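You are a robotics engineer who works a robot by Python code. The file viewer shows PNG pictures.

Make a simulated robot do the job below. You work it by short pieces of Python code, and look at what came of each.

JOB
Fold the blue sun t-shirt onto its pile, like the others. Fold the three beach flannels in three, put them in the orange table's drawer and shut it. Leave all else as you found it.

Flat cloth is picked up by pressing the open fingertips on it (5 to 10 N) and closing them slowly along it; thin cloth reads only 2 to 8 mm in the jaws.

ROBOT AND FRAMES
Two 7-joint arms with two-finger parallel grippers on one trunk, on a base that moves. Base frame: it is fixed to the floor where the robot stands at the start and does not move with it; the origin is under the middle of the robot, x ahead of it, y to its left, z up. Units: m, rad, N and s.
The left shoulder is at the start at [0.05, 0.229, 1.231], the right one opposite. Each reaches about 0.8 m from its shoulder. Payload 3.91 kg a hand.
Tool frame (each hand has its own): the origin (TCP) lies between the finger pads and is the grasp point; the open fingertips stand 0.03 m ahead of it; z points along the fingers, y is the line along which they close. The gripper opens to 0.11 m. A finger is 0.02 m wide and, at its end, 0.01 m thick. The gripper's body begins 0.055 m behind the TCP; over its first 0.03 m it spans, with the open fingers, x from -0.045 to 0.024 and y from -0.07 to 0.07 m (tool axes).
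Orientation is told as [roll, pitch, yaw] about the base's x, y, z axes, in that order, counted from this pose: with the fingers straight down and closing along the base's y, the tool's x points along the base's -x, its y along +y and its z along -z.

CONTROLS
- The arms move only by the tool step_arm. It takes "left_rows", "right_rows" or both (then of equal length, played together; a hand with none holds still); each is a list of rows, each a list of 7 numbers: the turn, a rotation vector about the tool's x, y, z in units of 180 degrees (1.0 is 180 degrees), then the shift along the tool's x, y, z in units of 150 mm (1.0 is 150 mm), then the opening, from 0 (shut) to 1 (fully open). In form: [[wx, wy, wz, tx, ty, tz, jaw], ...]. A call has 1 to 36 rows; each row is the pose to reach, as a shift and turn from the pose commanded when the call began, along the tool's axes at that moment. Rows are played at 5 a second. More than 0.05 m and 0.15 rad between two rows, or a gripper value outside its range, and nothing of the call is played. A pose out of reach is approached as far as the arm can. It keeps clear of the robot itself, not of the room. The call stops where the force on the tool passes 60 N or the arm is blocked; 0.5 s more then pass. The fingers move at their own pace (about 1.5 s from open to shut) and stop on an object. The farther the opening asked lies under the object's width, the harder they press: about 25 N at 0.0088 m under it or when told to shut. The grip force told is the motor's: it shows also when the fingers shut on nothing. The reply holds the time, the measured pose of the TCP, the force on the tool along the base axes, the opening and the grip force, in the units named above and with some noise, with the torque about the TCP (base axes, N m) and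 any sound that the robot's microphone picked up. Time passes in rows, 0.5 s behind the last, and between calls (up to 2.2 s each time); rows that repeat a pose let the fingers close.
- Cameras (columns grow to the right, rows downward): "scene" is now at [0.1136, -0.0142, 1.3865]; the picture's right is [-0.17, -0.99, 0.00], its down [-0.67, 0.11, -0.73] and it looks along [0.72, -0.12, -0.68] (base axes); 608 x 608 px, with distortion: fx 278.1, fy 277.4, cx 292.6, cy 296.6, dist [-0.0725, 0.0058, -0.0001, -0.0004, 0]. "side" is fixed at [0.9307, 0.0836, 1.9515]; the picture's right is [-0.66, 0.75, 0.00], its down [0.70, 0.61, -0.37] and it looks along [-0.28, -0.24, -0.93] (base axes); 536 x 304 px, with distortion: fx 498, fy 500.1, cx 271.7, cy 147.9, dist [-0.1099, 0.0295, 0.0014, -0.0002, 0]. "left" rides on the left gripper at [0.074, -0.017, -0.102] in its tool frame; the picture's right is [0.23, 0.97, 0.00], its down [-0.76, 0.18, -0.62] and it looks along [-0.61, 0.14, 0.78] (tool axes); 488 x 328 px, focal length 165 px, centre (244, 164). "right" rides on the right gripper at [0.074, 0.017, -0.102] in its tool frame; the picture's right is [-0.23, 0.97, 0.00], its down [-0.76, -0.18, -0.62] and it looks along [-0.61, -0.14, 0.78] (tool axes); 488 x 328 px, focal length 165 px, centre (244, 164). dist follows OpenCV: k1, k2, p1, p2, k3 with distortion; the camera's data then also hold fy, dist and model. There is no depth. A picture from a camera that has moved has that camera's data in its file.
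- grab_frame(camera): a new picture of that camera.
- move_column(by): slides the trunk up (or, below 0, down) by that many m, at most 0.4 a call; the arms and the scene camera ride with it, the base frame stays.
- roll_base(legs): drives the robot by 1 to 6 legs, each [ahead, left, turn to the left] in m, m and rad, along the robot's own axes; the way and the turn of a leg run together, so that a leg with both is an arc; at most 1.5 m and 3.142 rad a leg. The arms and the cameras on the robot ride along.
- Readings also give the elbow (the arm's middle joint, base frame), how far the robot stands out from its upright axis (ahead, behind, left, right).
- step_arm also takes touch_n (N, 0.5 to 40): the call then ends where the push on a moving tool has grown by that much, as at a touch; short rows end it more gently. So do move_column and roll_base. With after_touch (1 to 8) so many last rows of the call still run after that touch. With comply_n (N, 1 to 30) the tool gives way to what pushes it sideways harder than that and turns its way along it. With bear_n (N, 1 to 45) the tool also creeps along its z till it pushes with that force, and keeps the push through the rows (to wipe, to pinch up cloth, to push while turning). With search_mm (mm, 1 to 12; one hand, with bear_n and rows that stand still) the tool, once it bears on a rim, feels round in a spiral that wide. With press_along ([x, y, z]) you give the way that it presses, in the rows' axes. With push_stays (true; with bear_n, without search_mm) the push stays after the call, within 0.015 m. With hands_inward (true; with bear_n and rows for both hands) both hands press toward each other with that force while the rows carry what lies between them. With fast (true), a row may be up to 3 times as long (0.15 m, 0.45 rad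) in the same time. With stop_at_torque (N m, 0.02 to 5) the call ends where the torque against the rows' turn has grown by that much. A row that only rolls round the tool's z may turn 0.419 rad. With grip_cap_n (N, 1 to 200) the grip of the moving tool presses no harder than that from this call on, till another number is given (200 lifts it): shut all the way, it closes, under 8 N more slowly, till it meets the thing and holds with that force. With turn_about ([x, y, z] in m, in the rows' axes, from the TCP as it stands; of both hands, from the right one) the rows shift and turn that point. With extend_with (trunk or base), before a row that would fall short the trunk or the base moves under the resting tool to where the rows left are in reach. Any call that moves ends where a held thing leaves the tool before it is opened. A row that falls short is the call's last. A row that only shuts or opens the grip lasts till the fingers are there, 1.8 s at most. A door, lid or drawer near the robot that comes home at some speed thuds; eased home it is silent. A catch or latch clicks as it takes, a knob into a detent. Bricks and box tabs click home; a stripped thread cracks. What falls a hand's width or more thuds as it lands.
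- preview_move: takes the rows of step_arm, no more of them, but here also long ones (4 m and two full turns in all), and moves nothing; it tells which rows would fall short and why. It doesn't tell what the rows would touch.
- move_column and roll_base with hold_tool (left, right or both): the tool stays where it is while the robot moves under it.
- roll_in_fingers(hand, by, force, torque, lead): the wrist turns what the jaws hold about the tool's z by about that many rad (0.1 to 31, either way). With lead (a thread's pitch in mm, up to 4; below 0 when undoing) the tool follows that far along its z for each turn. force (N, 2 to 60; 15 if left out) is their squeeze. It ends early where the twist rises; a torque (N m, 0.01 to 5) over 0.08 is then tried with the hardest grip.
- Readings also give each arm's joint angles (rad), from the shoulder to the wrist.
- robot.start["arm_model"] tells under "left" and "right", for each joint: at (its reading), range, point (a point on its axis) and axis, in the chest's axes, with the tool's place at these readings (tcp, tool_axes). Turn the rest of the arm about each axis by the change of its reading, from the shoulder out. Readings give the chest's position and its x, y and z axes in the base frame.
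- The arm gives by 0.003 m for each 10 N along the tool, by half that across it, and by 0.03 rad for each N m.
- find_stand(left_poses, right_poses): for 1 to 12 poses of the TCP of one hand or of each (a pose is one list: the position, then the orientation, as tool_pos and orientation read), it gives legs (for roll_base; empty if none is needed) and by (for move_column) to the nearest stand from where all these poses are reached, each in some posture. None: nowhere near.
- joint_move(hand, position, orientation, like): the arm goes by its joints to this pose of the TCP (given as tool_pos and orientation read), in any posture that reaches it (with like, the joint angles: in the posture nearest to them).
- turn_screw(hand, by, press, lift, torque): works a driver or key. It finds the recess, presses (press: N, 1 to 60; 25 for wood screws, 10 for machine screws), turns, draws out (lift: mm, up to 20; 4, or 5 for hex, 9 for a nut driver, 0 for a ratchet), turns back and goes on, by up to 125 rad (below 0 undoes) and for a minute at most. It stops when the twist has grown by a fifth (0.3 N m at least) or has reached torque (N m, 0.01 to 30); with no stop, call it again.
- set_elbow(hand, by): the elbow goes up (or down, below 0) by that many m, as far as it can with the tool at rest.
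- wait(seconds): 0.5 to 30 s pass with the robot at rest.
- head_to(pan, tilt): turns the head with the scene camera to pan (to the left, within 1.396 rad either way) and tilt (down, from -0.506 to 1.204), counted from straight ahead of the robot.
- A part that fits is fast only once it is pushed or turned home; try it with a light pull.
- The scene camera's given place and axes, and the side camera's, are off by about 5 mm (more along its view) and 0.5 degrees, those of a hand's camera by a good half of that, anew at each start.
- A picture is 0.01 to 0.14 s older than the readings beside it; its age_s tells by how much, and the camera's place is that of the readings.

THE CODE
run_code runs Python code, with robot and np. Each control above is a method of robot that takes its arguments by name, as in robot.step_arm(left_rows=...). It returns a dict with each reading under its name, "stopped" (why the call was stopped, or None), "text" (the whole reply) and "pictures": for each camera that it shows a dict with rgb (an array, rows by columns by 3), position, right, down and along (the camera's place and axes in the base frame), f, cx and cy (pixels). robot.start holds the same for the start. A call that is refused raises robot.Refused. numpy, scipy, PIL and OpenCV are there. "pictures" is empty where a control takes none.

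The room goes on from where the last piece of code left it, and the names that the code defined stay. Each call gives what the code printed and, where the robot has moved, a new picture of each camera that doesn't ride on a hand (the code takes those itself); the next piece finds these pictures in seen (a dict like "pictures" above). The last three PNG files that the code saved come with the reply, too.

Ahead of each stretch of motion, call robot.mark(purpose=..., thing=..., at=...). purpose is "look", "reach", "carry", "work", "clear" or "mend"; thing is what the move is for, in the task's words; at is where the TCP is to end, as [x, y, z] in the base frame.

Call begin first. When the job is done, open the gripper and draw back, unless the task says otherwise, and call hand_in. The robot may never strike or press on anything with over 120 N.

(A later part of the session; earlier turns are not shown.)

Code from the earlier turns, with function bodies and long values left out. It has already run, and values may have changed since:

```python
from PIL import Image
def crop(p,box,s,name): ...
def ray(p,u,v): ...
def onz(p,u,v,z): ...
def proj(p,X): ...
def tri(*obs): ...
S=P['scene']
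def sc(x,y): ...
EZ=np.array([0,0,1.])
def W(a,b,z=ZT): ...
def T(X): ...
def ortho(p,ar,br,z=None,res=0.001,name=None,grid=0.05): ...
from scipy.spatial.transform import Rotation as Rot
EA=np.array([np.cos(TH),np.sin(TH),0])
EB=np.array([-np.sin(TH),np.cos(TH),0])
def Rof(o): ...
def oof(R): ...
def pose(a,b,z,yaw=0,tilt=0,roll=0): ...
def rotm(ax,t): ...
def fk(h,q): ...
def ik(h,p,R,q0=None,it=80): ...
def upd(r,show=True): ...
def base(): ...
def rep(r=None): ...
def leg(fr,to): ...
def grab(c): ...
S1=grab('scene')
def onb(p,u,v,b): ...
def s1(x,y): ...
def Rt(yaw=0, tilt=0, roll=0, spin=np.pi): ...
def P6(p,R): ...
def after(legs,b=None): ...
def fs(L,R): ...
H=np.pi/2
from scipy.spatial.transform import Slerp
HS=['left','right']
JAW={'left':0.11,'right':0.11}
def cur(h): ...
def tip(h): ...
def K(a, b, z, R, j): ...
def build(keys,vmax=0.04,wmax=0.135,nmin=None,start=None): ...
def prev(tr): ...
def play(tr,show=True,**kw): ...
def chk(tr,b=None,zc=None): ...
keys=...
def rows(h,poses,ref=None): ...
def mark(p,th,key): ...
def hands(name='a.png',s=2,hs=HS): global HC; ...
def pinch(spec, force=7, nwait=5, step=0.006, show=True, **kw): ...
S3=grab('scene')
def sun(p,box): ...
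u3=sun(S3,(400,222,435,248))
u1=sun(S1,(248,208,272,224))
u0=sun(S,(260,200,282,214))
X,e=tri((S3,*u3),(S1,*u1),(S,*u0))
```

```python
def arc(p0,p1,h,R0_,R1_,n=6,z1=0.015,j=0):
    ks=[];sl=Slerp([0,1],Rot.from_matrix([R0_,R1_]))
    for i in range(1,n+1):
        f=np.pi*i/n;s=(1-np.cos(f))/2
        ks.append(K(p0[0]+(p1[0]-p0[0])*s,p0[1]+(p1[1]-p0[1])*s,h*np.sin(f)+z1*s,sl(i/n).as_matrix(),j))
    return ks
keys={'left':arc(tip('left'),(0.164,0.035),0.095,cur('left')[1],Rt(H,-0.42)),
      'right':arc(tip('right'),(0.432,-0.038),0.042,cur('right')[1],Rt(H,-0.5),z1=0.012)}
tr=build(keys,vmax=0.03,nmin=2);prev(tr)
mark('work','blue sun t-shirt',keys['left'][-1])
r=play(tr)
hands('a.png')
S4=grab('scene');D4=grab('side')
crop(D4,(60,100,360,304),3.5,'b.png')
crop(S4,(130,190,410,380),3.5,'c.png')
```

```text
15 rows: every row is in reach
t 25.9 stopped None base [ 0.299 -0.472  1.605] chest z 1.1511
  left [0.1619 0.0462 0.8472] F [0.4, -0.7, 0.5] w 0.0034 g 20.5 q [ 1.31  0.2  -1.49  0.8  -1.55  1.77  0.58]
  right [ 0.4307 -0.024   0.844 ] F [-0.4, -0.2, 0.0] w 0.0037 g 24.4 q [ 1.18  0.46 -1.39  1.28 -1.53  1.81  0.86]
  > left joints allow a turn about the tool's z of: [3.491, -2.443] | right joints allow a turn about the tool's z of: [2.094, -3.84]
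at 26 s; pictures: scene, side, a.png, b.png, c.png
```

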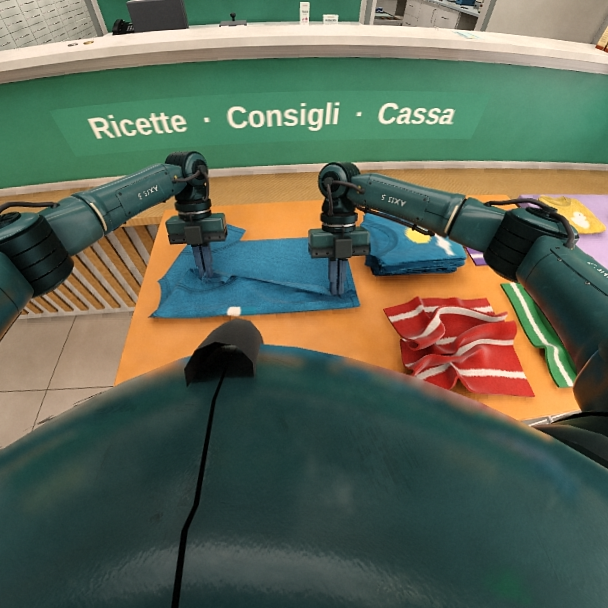

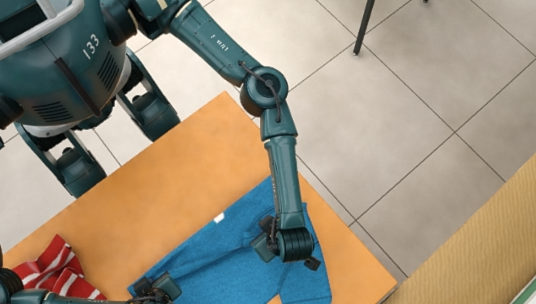

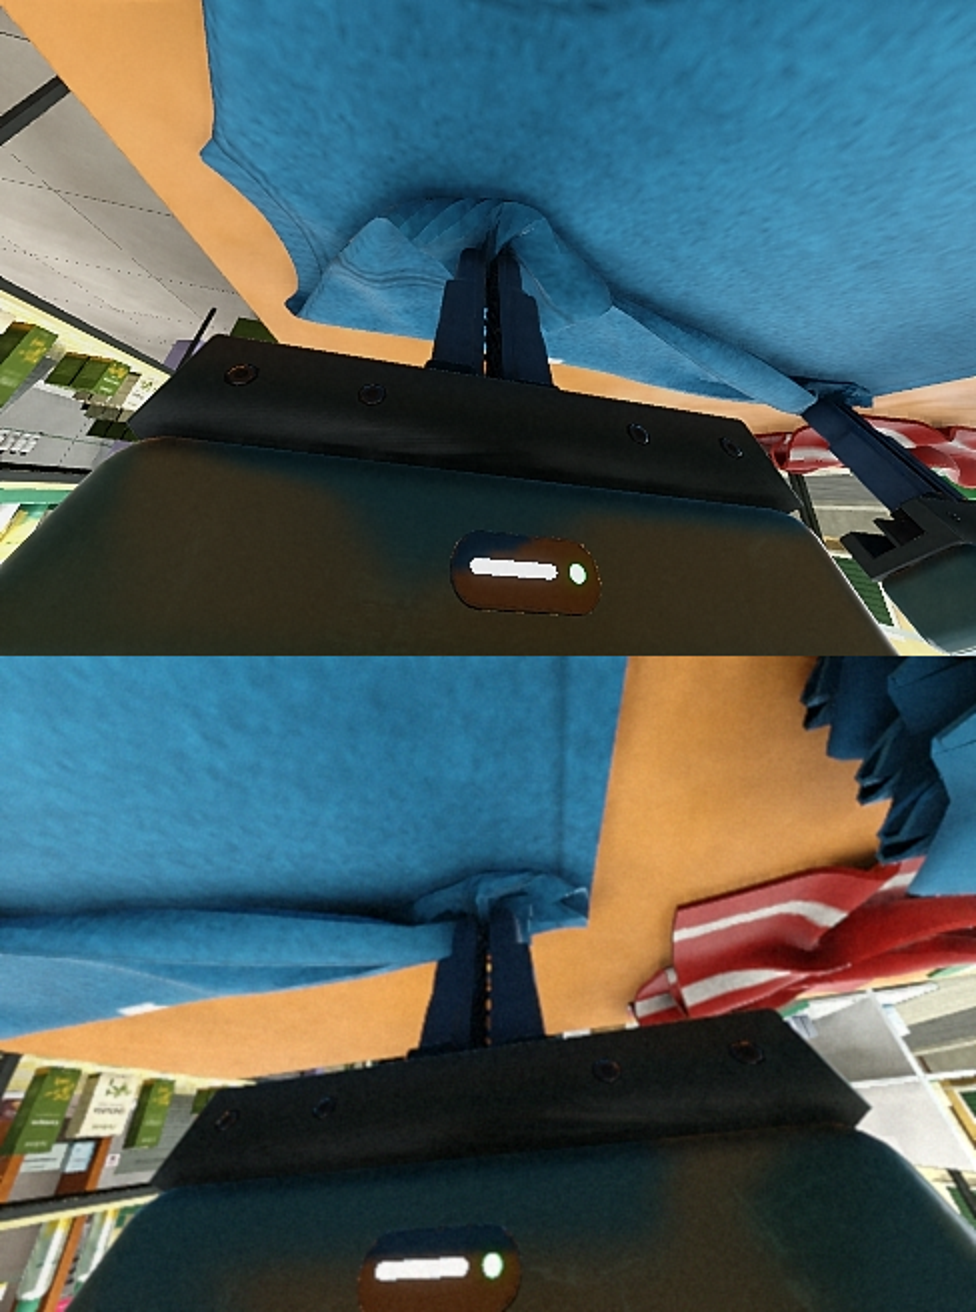

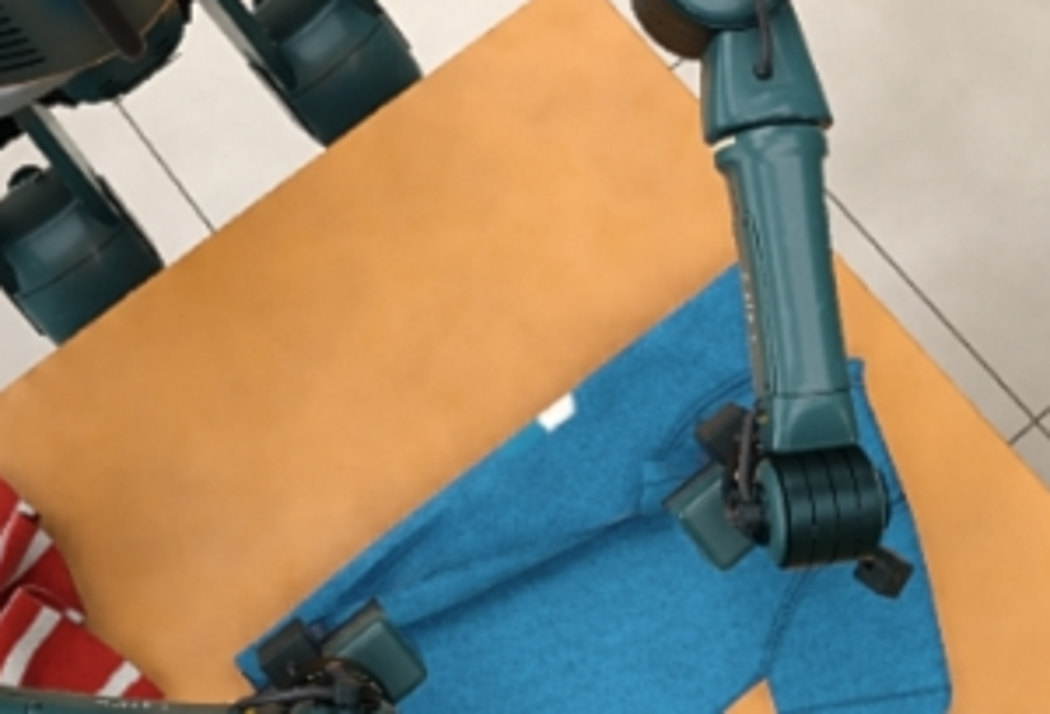

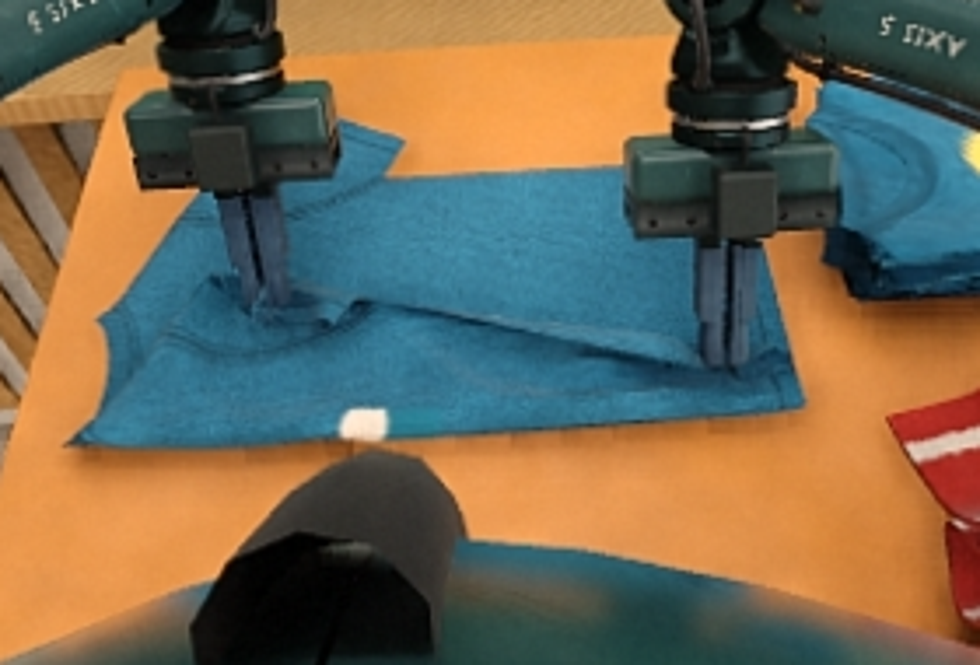

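```python
ortho(S4,(-0.02,0.55),(-0.2,0.3),name='a.png',res=0.0006,z=0.808)
ortho(D4,(-0.02,0.55),(-0.2,0.3),name='b.png',res=0.0006,z=0.808)
```

```text
at 26 s; pictures: a.png, b.png
```

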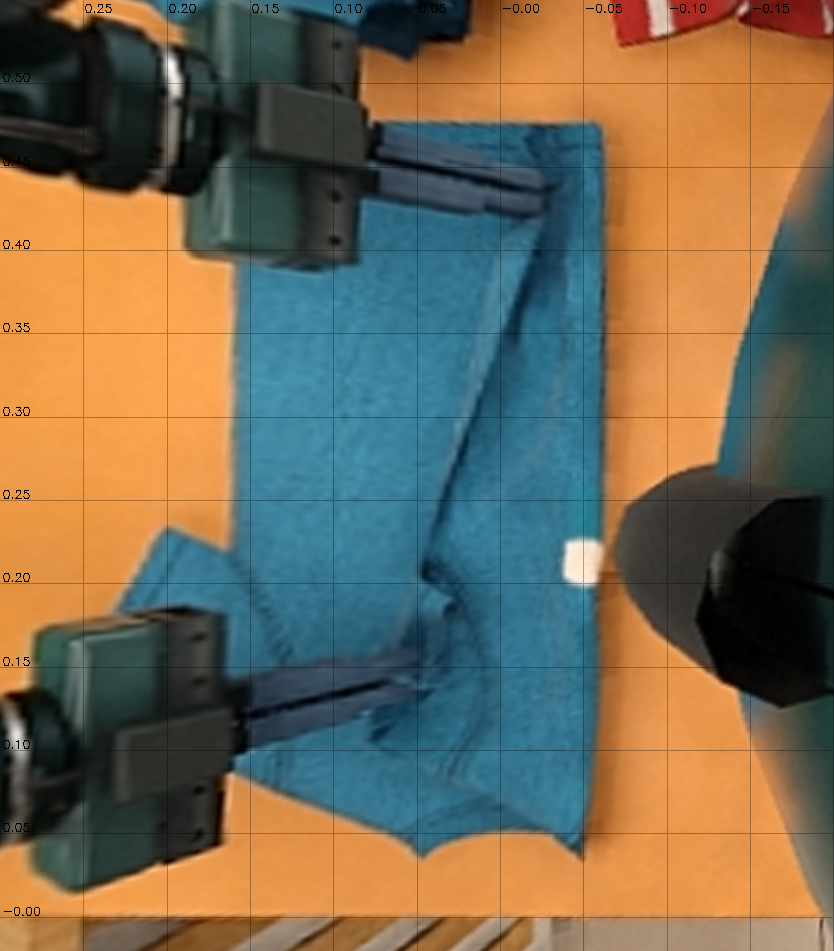

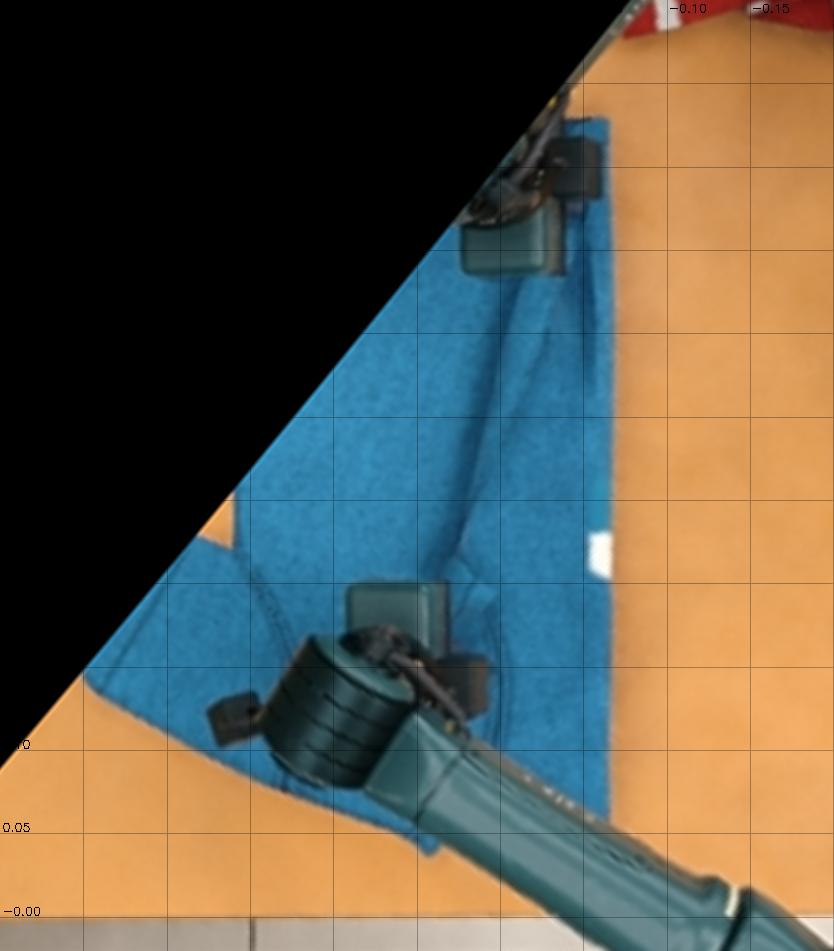

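```python
keys={'left':[K(0.164,-0.01,0.075,Rt(H,-0.5),0),K(0.164,-0.09,0.112,Rt(H,-0.6),0)],
      'right':[K(0.432,-0.06,0.035,Rt(H,-0.6),0),K(0.432,-0.093,0.045,Rt(H,-0.7),0)]}
k2={'left':keys['left']+[K(0.164,-0.03,0.085,Rt(H,-0.75),0),K(0.164,0.0,0.04,Rt(H,-0.8),0)],
    'right':keys['right']+[K(0.432,-0.07,0.038,Rt(H,-0.8),0),K(0.432,-0.058,0.026,Rt(H,-0.85),0)]}
t2=build(k2,vmax=0.025,nmin=2);prev(t2);chk(t2)
tr=build(keys,vmax=0.025,nmin=2)
mark('mend','blue sun t-shirt',keys['left'][-1])
r=play(tr)
hands('a.png')
S4=grab('scene');D4=grab('side')
ortho(D4,(-0.02,0.55),(-0.2,0.3),name='b.png',res=0.0006,z=0.808)
crop(S4,(130,190,410,380),3.5,'c.png')
```

```text
14 rows: left hand would fall short: row 14 (row 14: joint 6 at its end (1 is at the shoulder); short by 0.006 m and 0.0 rad; the last pose is in reach with the trunk moved by -0.05 m; with extend_with the robot looks for a place from which the rows are in reach)
left err 0.0037 at 13 wrist dist 0.476 0.613 
  qmin [ 1.32 -0.1  -2.52  0.31 -1.53  1.81  0.27] qmax [ 1.47  0.48 -1.37  1.49 -0.47  1.97  1.07]
right err 0.0002 at 1 wrist dist 0.488 0.556 
  qmin [ 1.16  0.35 -1.57  0.99 -1.5   1.83  0.75] qmax [ 1.26  0.52 -1.35  1.42 -1.2   1.98  1.  ]
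t 27.9 stopped None base [ 0.299 -0.472  1.605] chest z 1.1507
  left [ 0.1639 -0.0716  0.947 ] F [0.1, 0.0, 0.2] w 0.0034 g 20.5 q [ 1.56  0.49 -1.7   1.48 -1.07  1.78  0.98]
  right [ 0.4315 -0.0732  0.878 ] F [-0.1, 0.2, -0.2] w 0.0037 g 25.6 q [ 1.33  0.52 -1.6   1.4  -1.19  1.81  0.96]
  > left joints allow a turn about the tool's z of: [4.014, -2.443] | right joints allow a turn about the tool's z of: [2.094, -4.014]
at 28 s; pictures: scene, side, a.png, b.png, c.png
```

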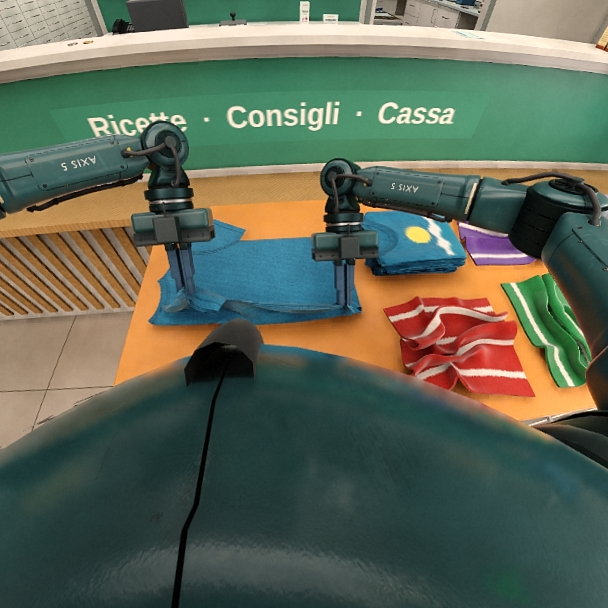

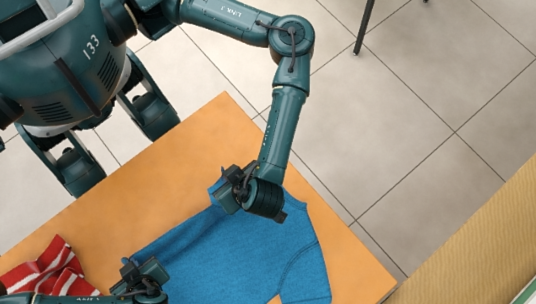

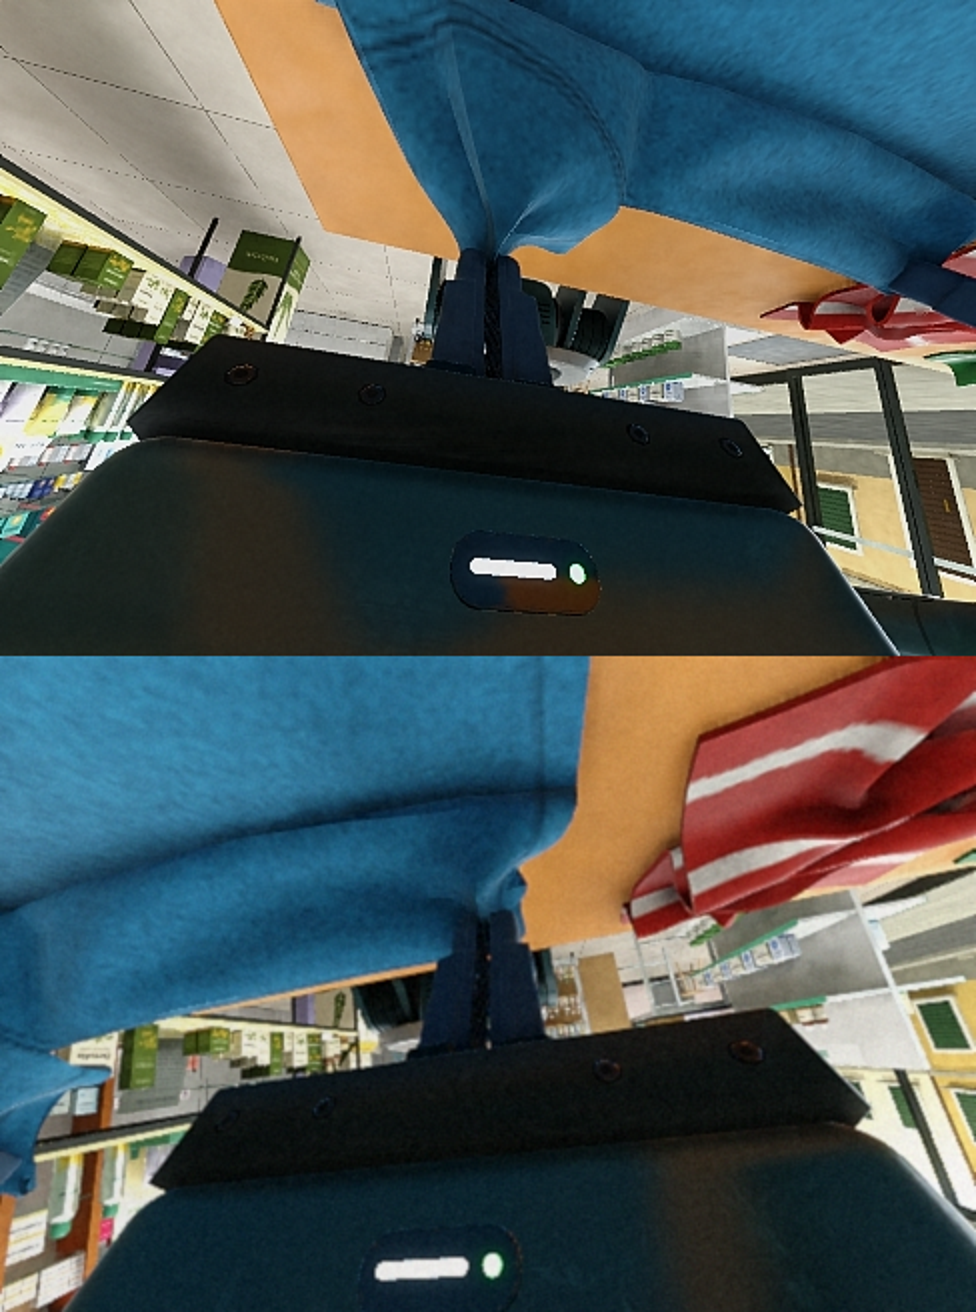

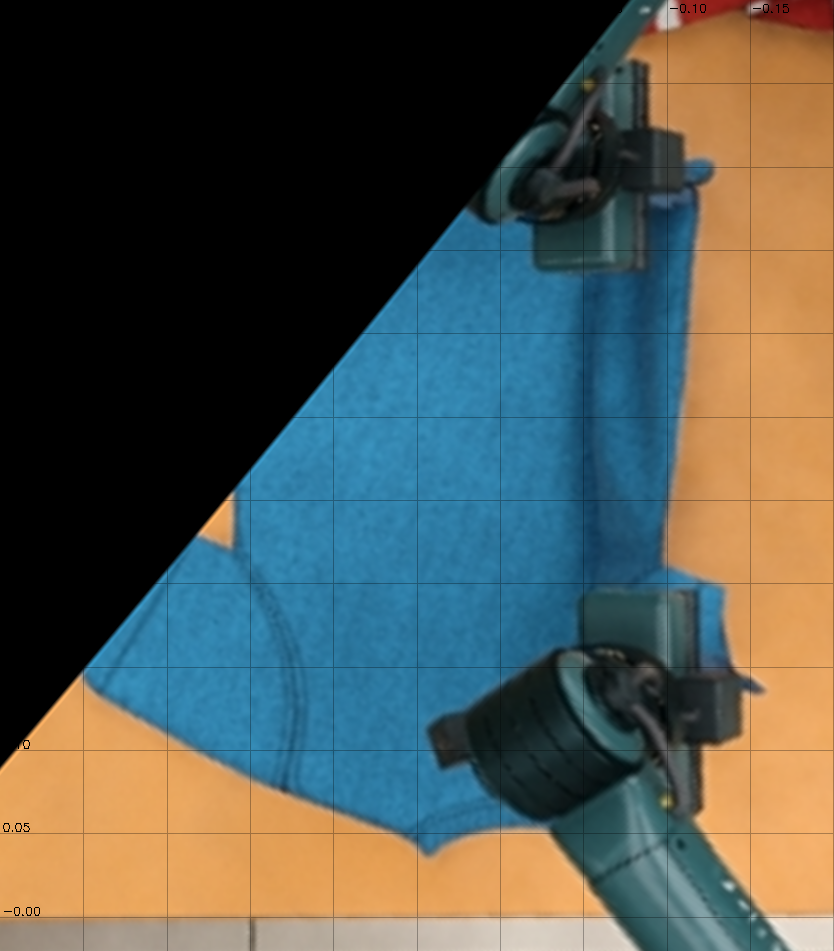

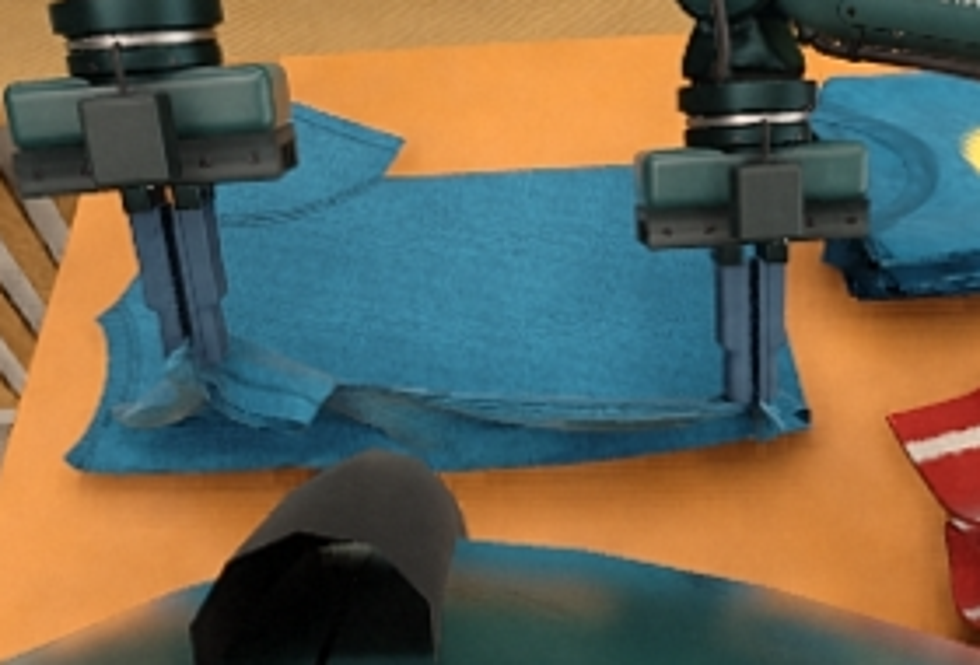

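```python
keys={'left':[K(0.164,-0.04,0.082,Rt(H,-0.72),0),K(0.164,-0.008,0.032,Rt(H,-0.78),0)],
      'right':[K(0.432,-0.076,0.036,Rt(H,-0.8),0),K(0.432,-0.066,0.022,Rt(H,-0.87),0)]}
tr=build(keys,vmax=0.025,nmin=2);prev(tr)
mark('work','blue sun t-shirt',keys['left'][-1])
r=play(tr)
hands('a.png')
S4=grab('scene');D4=grab('side')
ortho(D4,(-0.02,0.55),(-0.2,0.3),name='b.png',res=0.0006,z=0.808)
crop(S4,(130,190,410,380),3.5,'c.png')
```

```text
6 rows: every row is in reach
t 29.9 stopped None base [ 0.299 -0.472  1.605] chest z 1.15
  left [0.1643 0.013  0.8638] F [0.0, 0.0, 0.2] w 0.0034 g 21.0 q [ 1.37  0.03 -1.84  0.45 -1.11  2.    0.41]
  right [ 0.432  -0.0437  0.8539] F [-0.2, -0.1, 0.0] w 0.0037 g 24.8 q [ 1.34  0.35 -1.76  1.01 -1.05  1.89  0.72]
  > left joints allow a turn about the tool's z of: [3.316, -2.618] | right joints allow a turn about the tool's z of: [2.443, -3.665]
at 30 s; pictures: scene, side, a.png, b.png, c.png
```

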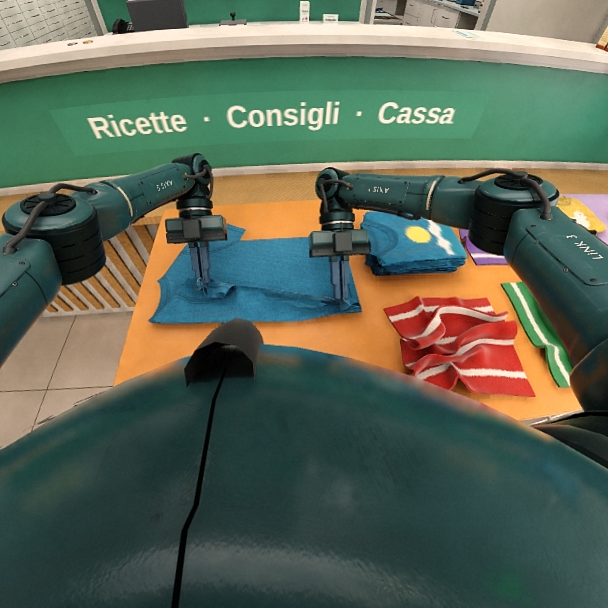

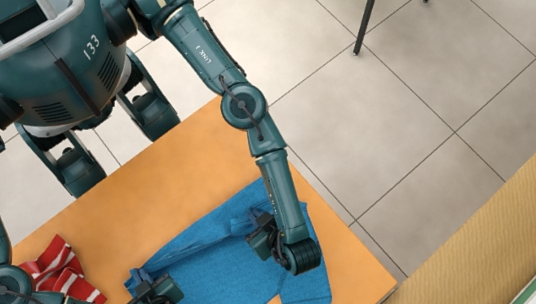

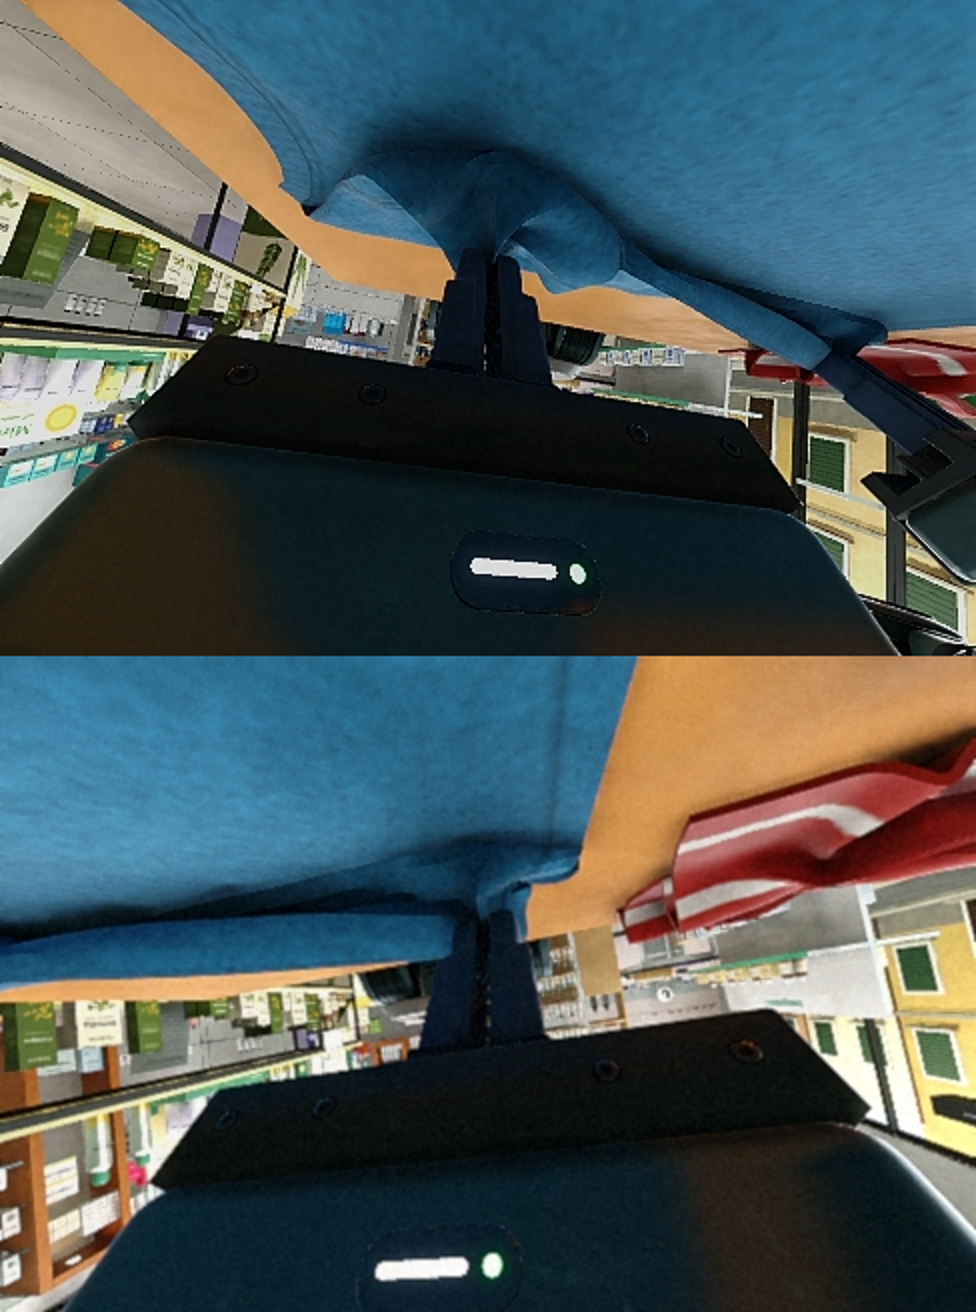

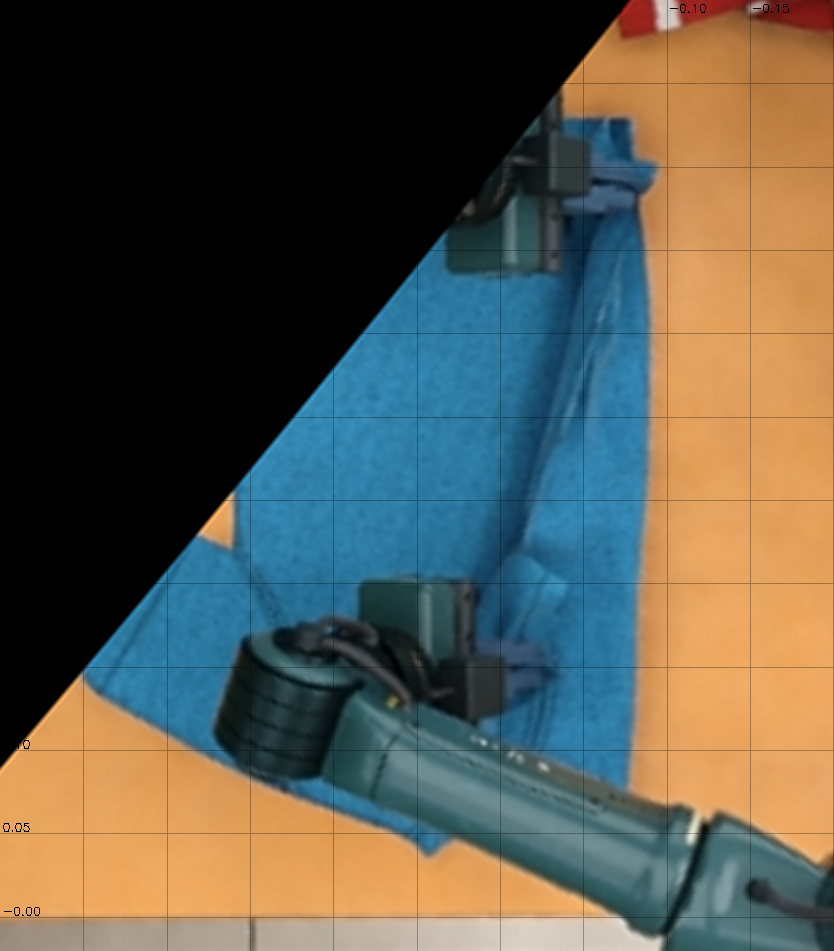

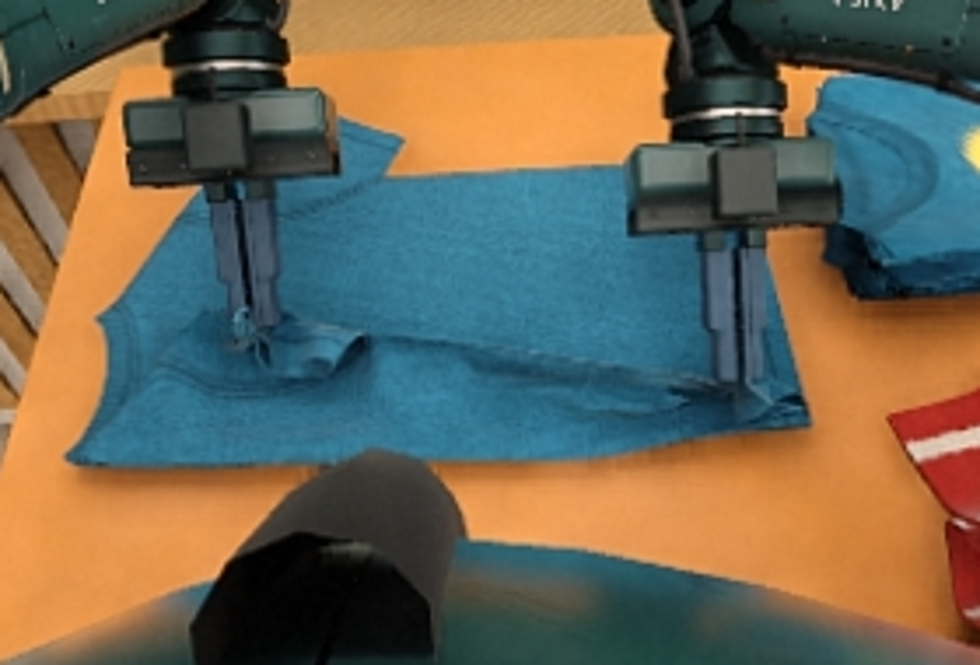

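```python
keys={'left':[K(0.164,0.002,0.032,Rt(H,-0.72),0),K(0.164,0.018,0.036,Rt(H,-0.6),0.035),K(0.164,0.06,0.06,Rt(H,-0.25),0.042),K(0.162,0.13,0.09,Rt(H,0.2),0.042)],
      'right':[K(0.432,-0.048,0.028,Rt(H,-0.87),0),K(0.44,-0.028,0.032,Rt(H,-0.8),0.035),K(0.445,0.02,0.06,Rt(H,-0.4),0.042),K(0.447,0.09,0.09,Rt(H,0.05),0.042)]}
tr=build(keys,vmax=0.035,nmin=[2,4,2,2]);prev(tr)
mark('clear','blue sun t-shirt',keys['left'][-1])
r=play(tr)
hands('a.png')
S4=grab('scene');D4=grab('side')
ortho(S4,(-0.02,0.55),(-0.2,0.3),name='b.png',res=0.0006,z=0.808)
crop(S4,(130,190,410,380),3.5,'c.png')
```

```text
13 rows: every row is in reach
t 33.3 stopped None base [ 0.299 -0.472  1.605] chest z 1.1507
  left [0.1624 0.1245 0.9252] F [-0.2, 0.0, 0.1] w 0.0415 g 0.1 q [ 1.66  0.36 -1.86  1.2  -1.55  1.23  0.82]
  right [0.4472 0.0898 0.9228] F [-0.1, -0.1, -0.1] w 0.0432 g 0.0 q [ 1.63  0.51 -1.8   1.33 -1.5   1.36  0.85]
  > left joints allow a turn about the tool's z of: [3.665, -2.094] | right joints allow a turn about the tool's z of: [2.094, -3.84]
at 33 s; pictures: scene, side, a.png, b.png, c.png
```

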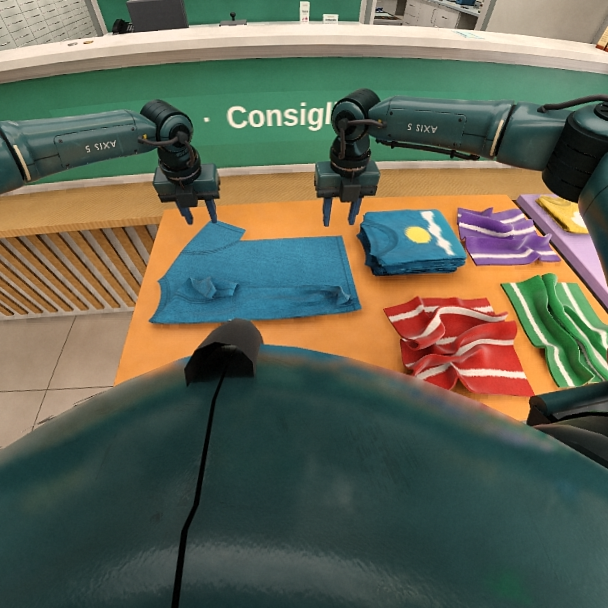

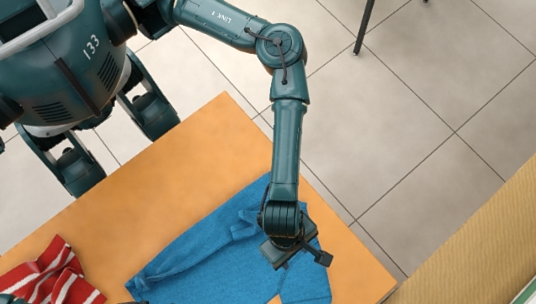

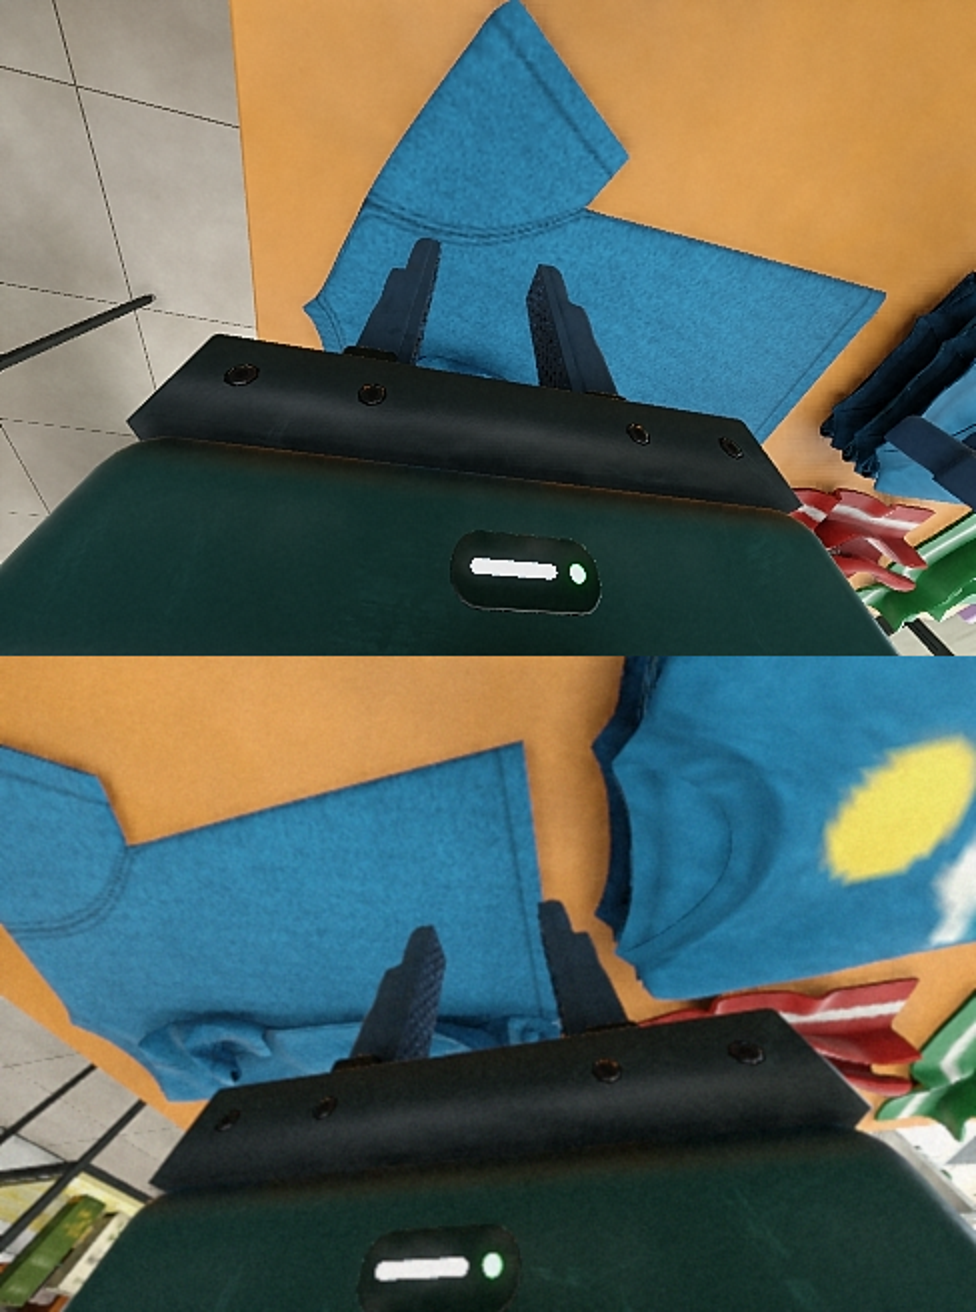

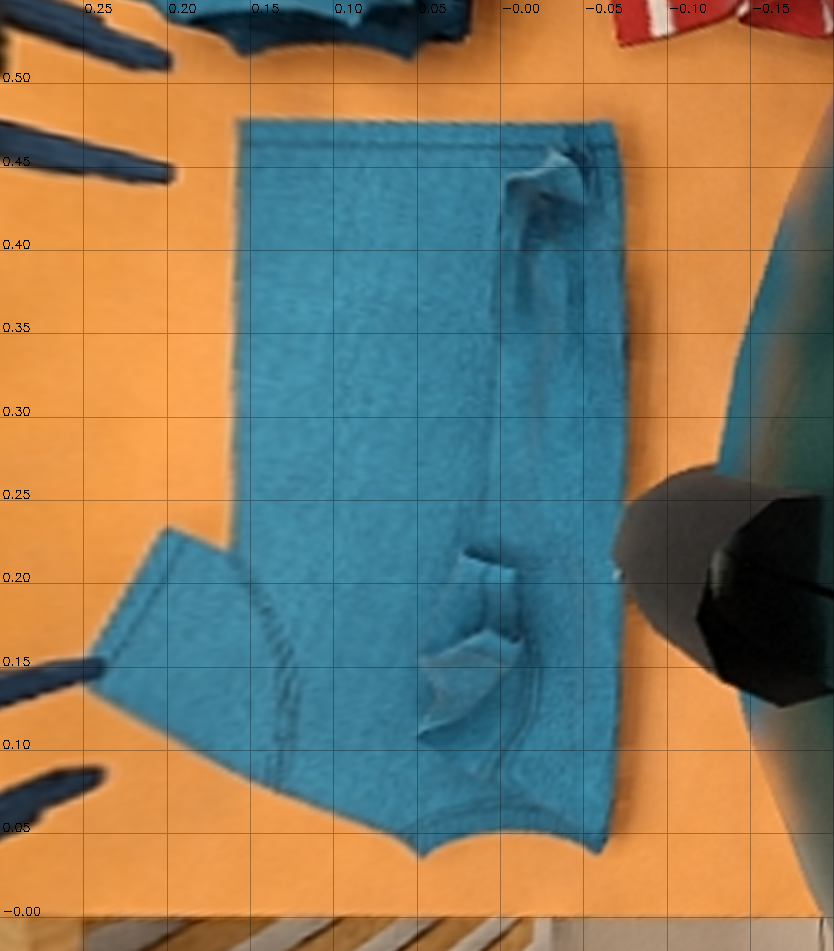

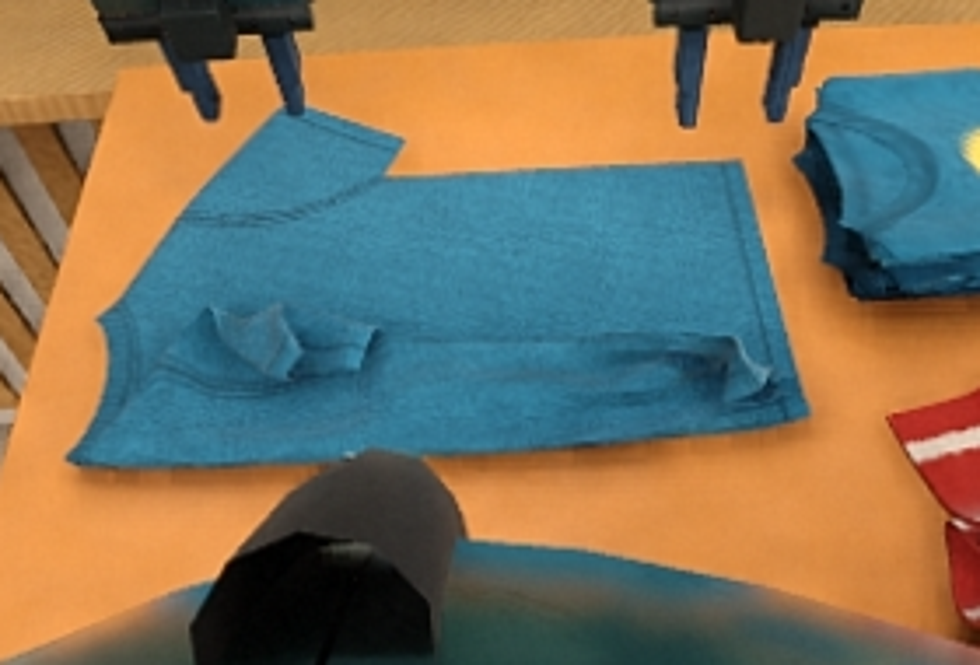

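```python
crop(D4,(110,160,300,304),6,'a.png')
crop(S4,(170,260,260,320),10,'b.png')
crop(S4,(290,270,380,325),10,'c.png')
```

```text
at 33 s; pictures: a.png, b.png, c.png
```

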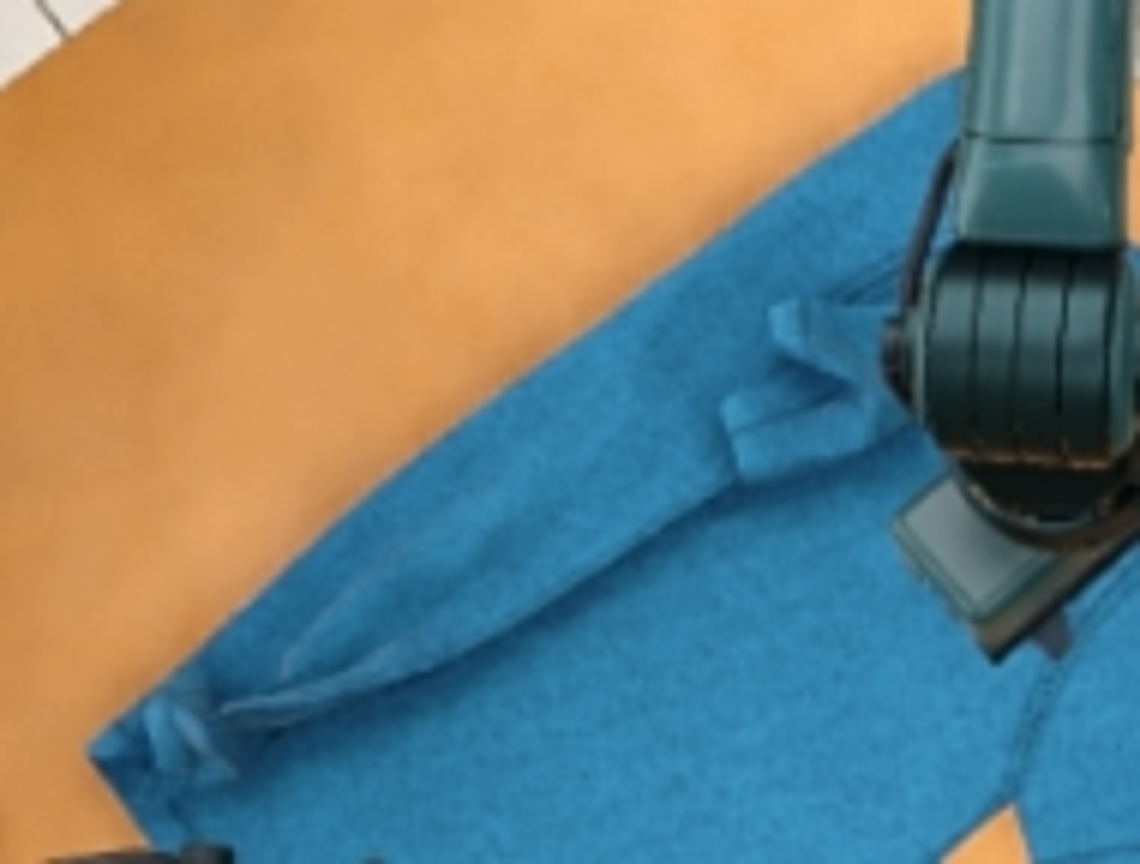

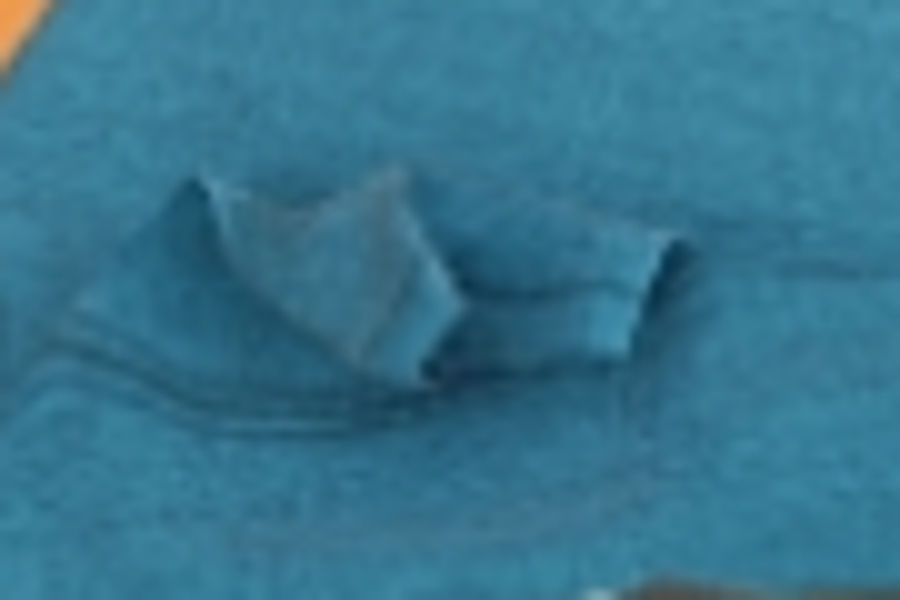

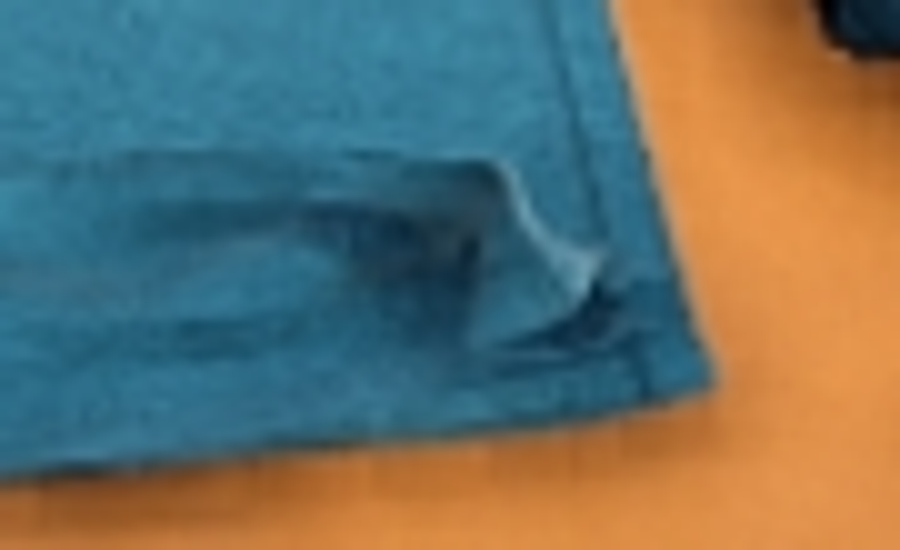

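```python
keys={'left':[K(0.165,-0.02,0.06,Rt(H,0.2),0.04),K(0.165,-0.048,0.008,Rt(H,0.2),0.04),K(0.165,0.02,0.006,Rt(H,0.1),0.04),K(0.165,0.09,0.005,Rt(H,0.0),0.04),K(0.163,0.15,0.07,Rt(H,0.3),0.04)],
      'right':[K(0.415,-0.02,0.06,Rt(H,0.1),0.014),K(0.40,-0.052,0.008,Rt(H,0.1),0.014),K(0.44,-0.015,0.006,Rt(H,0.05),0.014),K(0.478,0.025,0.005,Rt(H,0.0),0.014),K(0.465,0.10,0.08,Rt(H,0.0),0.03)]}
tr=build(keys,vmax=[0.04,0.025,0.018,0.018,0.035]);prev(tr)
mark('mend','blue sun t-shirt',keys['left'][-2])
r=play(tr)
hands('a.png')
S4=grab('scene');D4=grab('side')
ortho(S4,(-0.02,0.55),(-0.2,0.3),name='b.png',res=0.0006,z=0.808)
crop(D4,(110,160,300,304),6,'c.png')
```

```text
21 rows: every row is in reach
t 38.0 stopped None base [ 0.299 -0.472  1.605] chest z 1.1512
  left [0.1629 0.1409 0.9061] F [0.0, 0.1, 0.0] w 0.0388 g 0.1 q [ 1.63  0.35 -1.89  1.19 -1.64  1.11  0.86]
  right [0.4653 0.0994 0.9139] F [-0.2, 0.1, 0.1] w 0.0303 g 0.1 q [ 1.62  0.5  -1.81  1.23 -1.45  1.38  0.74]
  > left joints allow a turn about the tool's z of: [3.84, -2.094] | right joints allow a turn about the tool's z of: [2.269, -3.665]
at 39 s; pictures: scene, side, a.png, b.png, c.png
```

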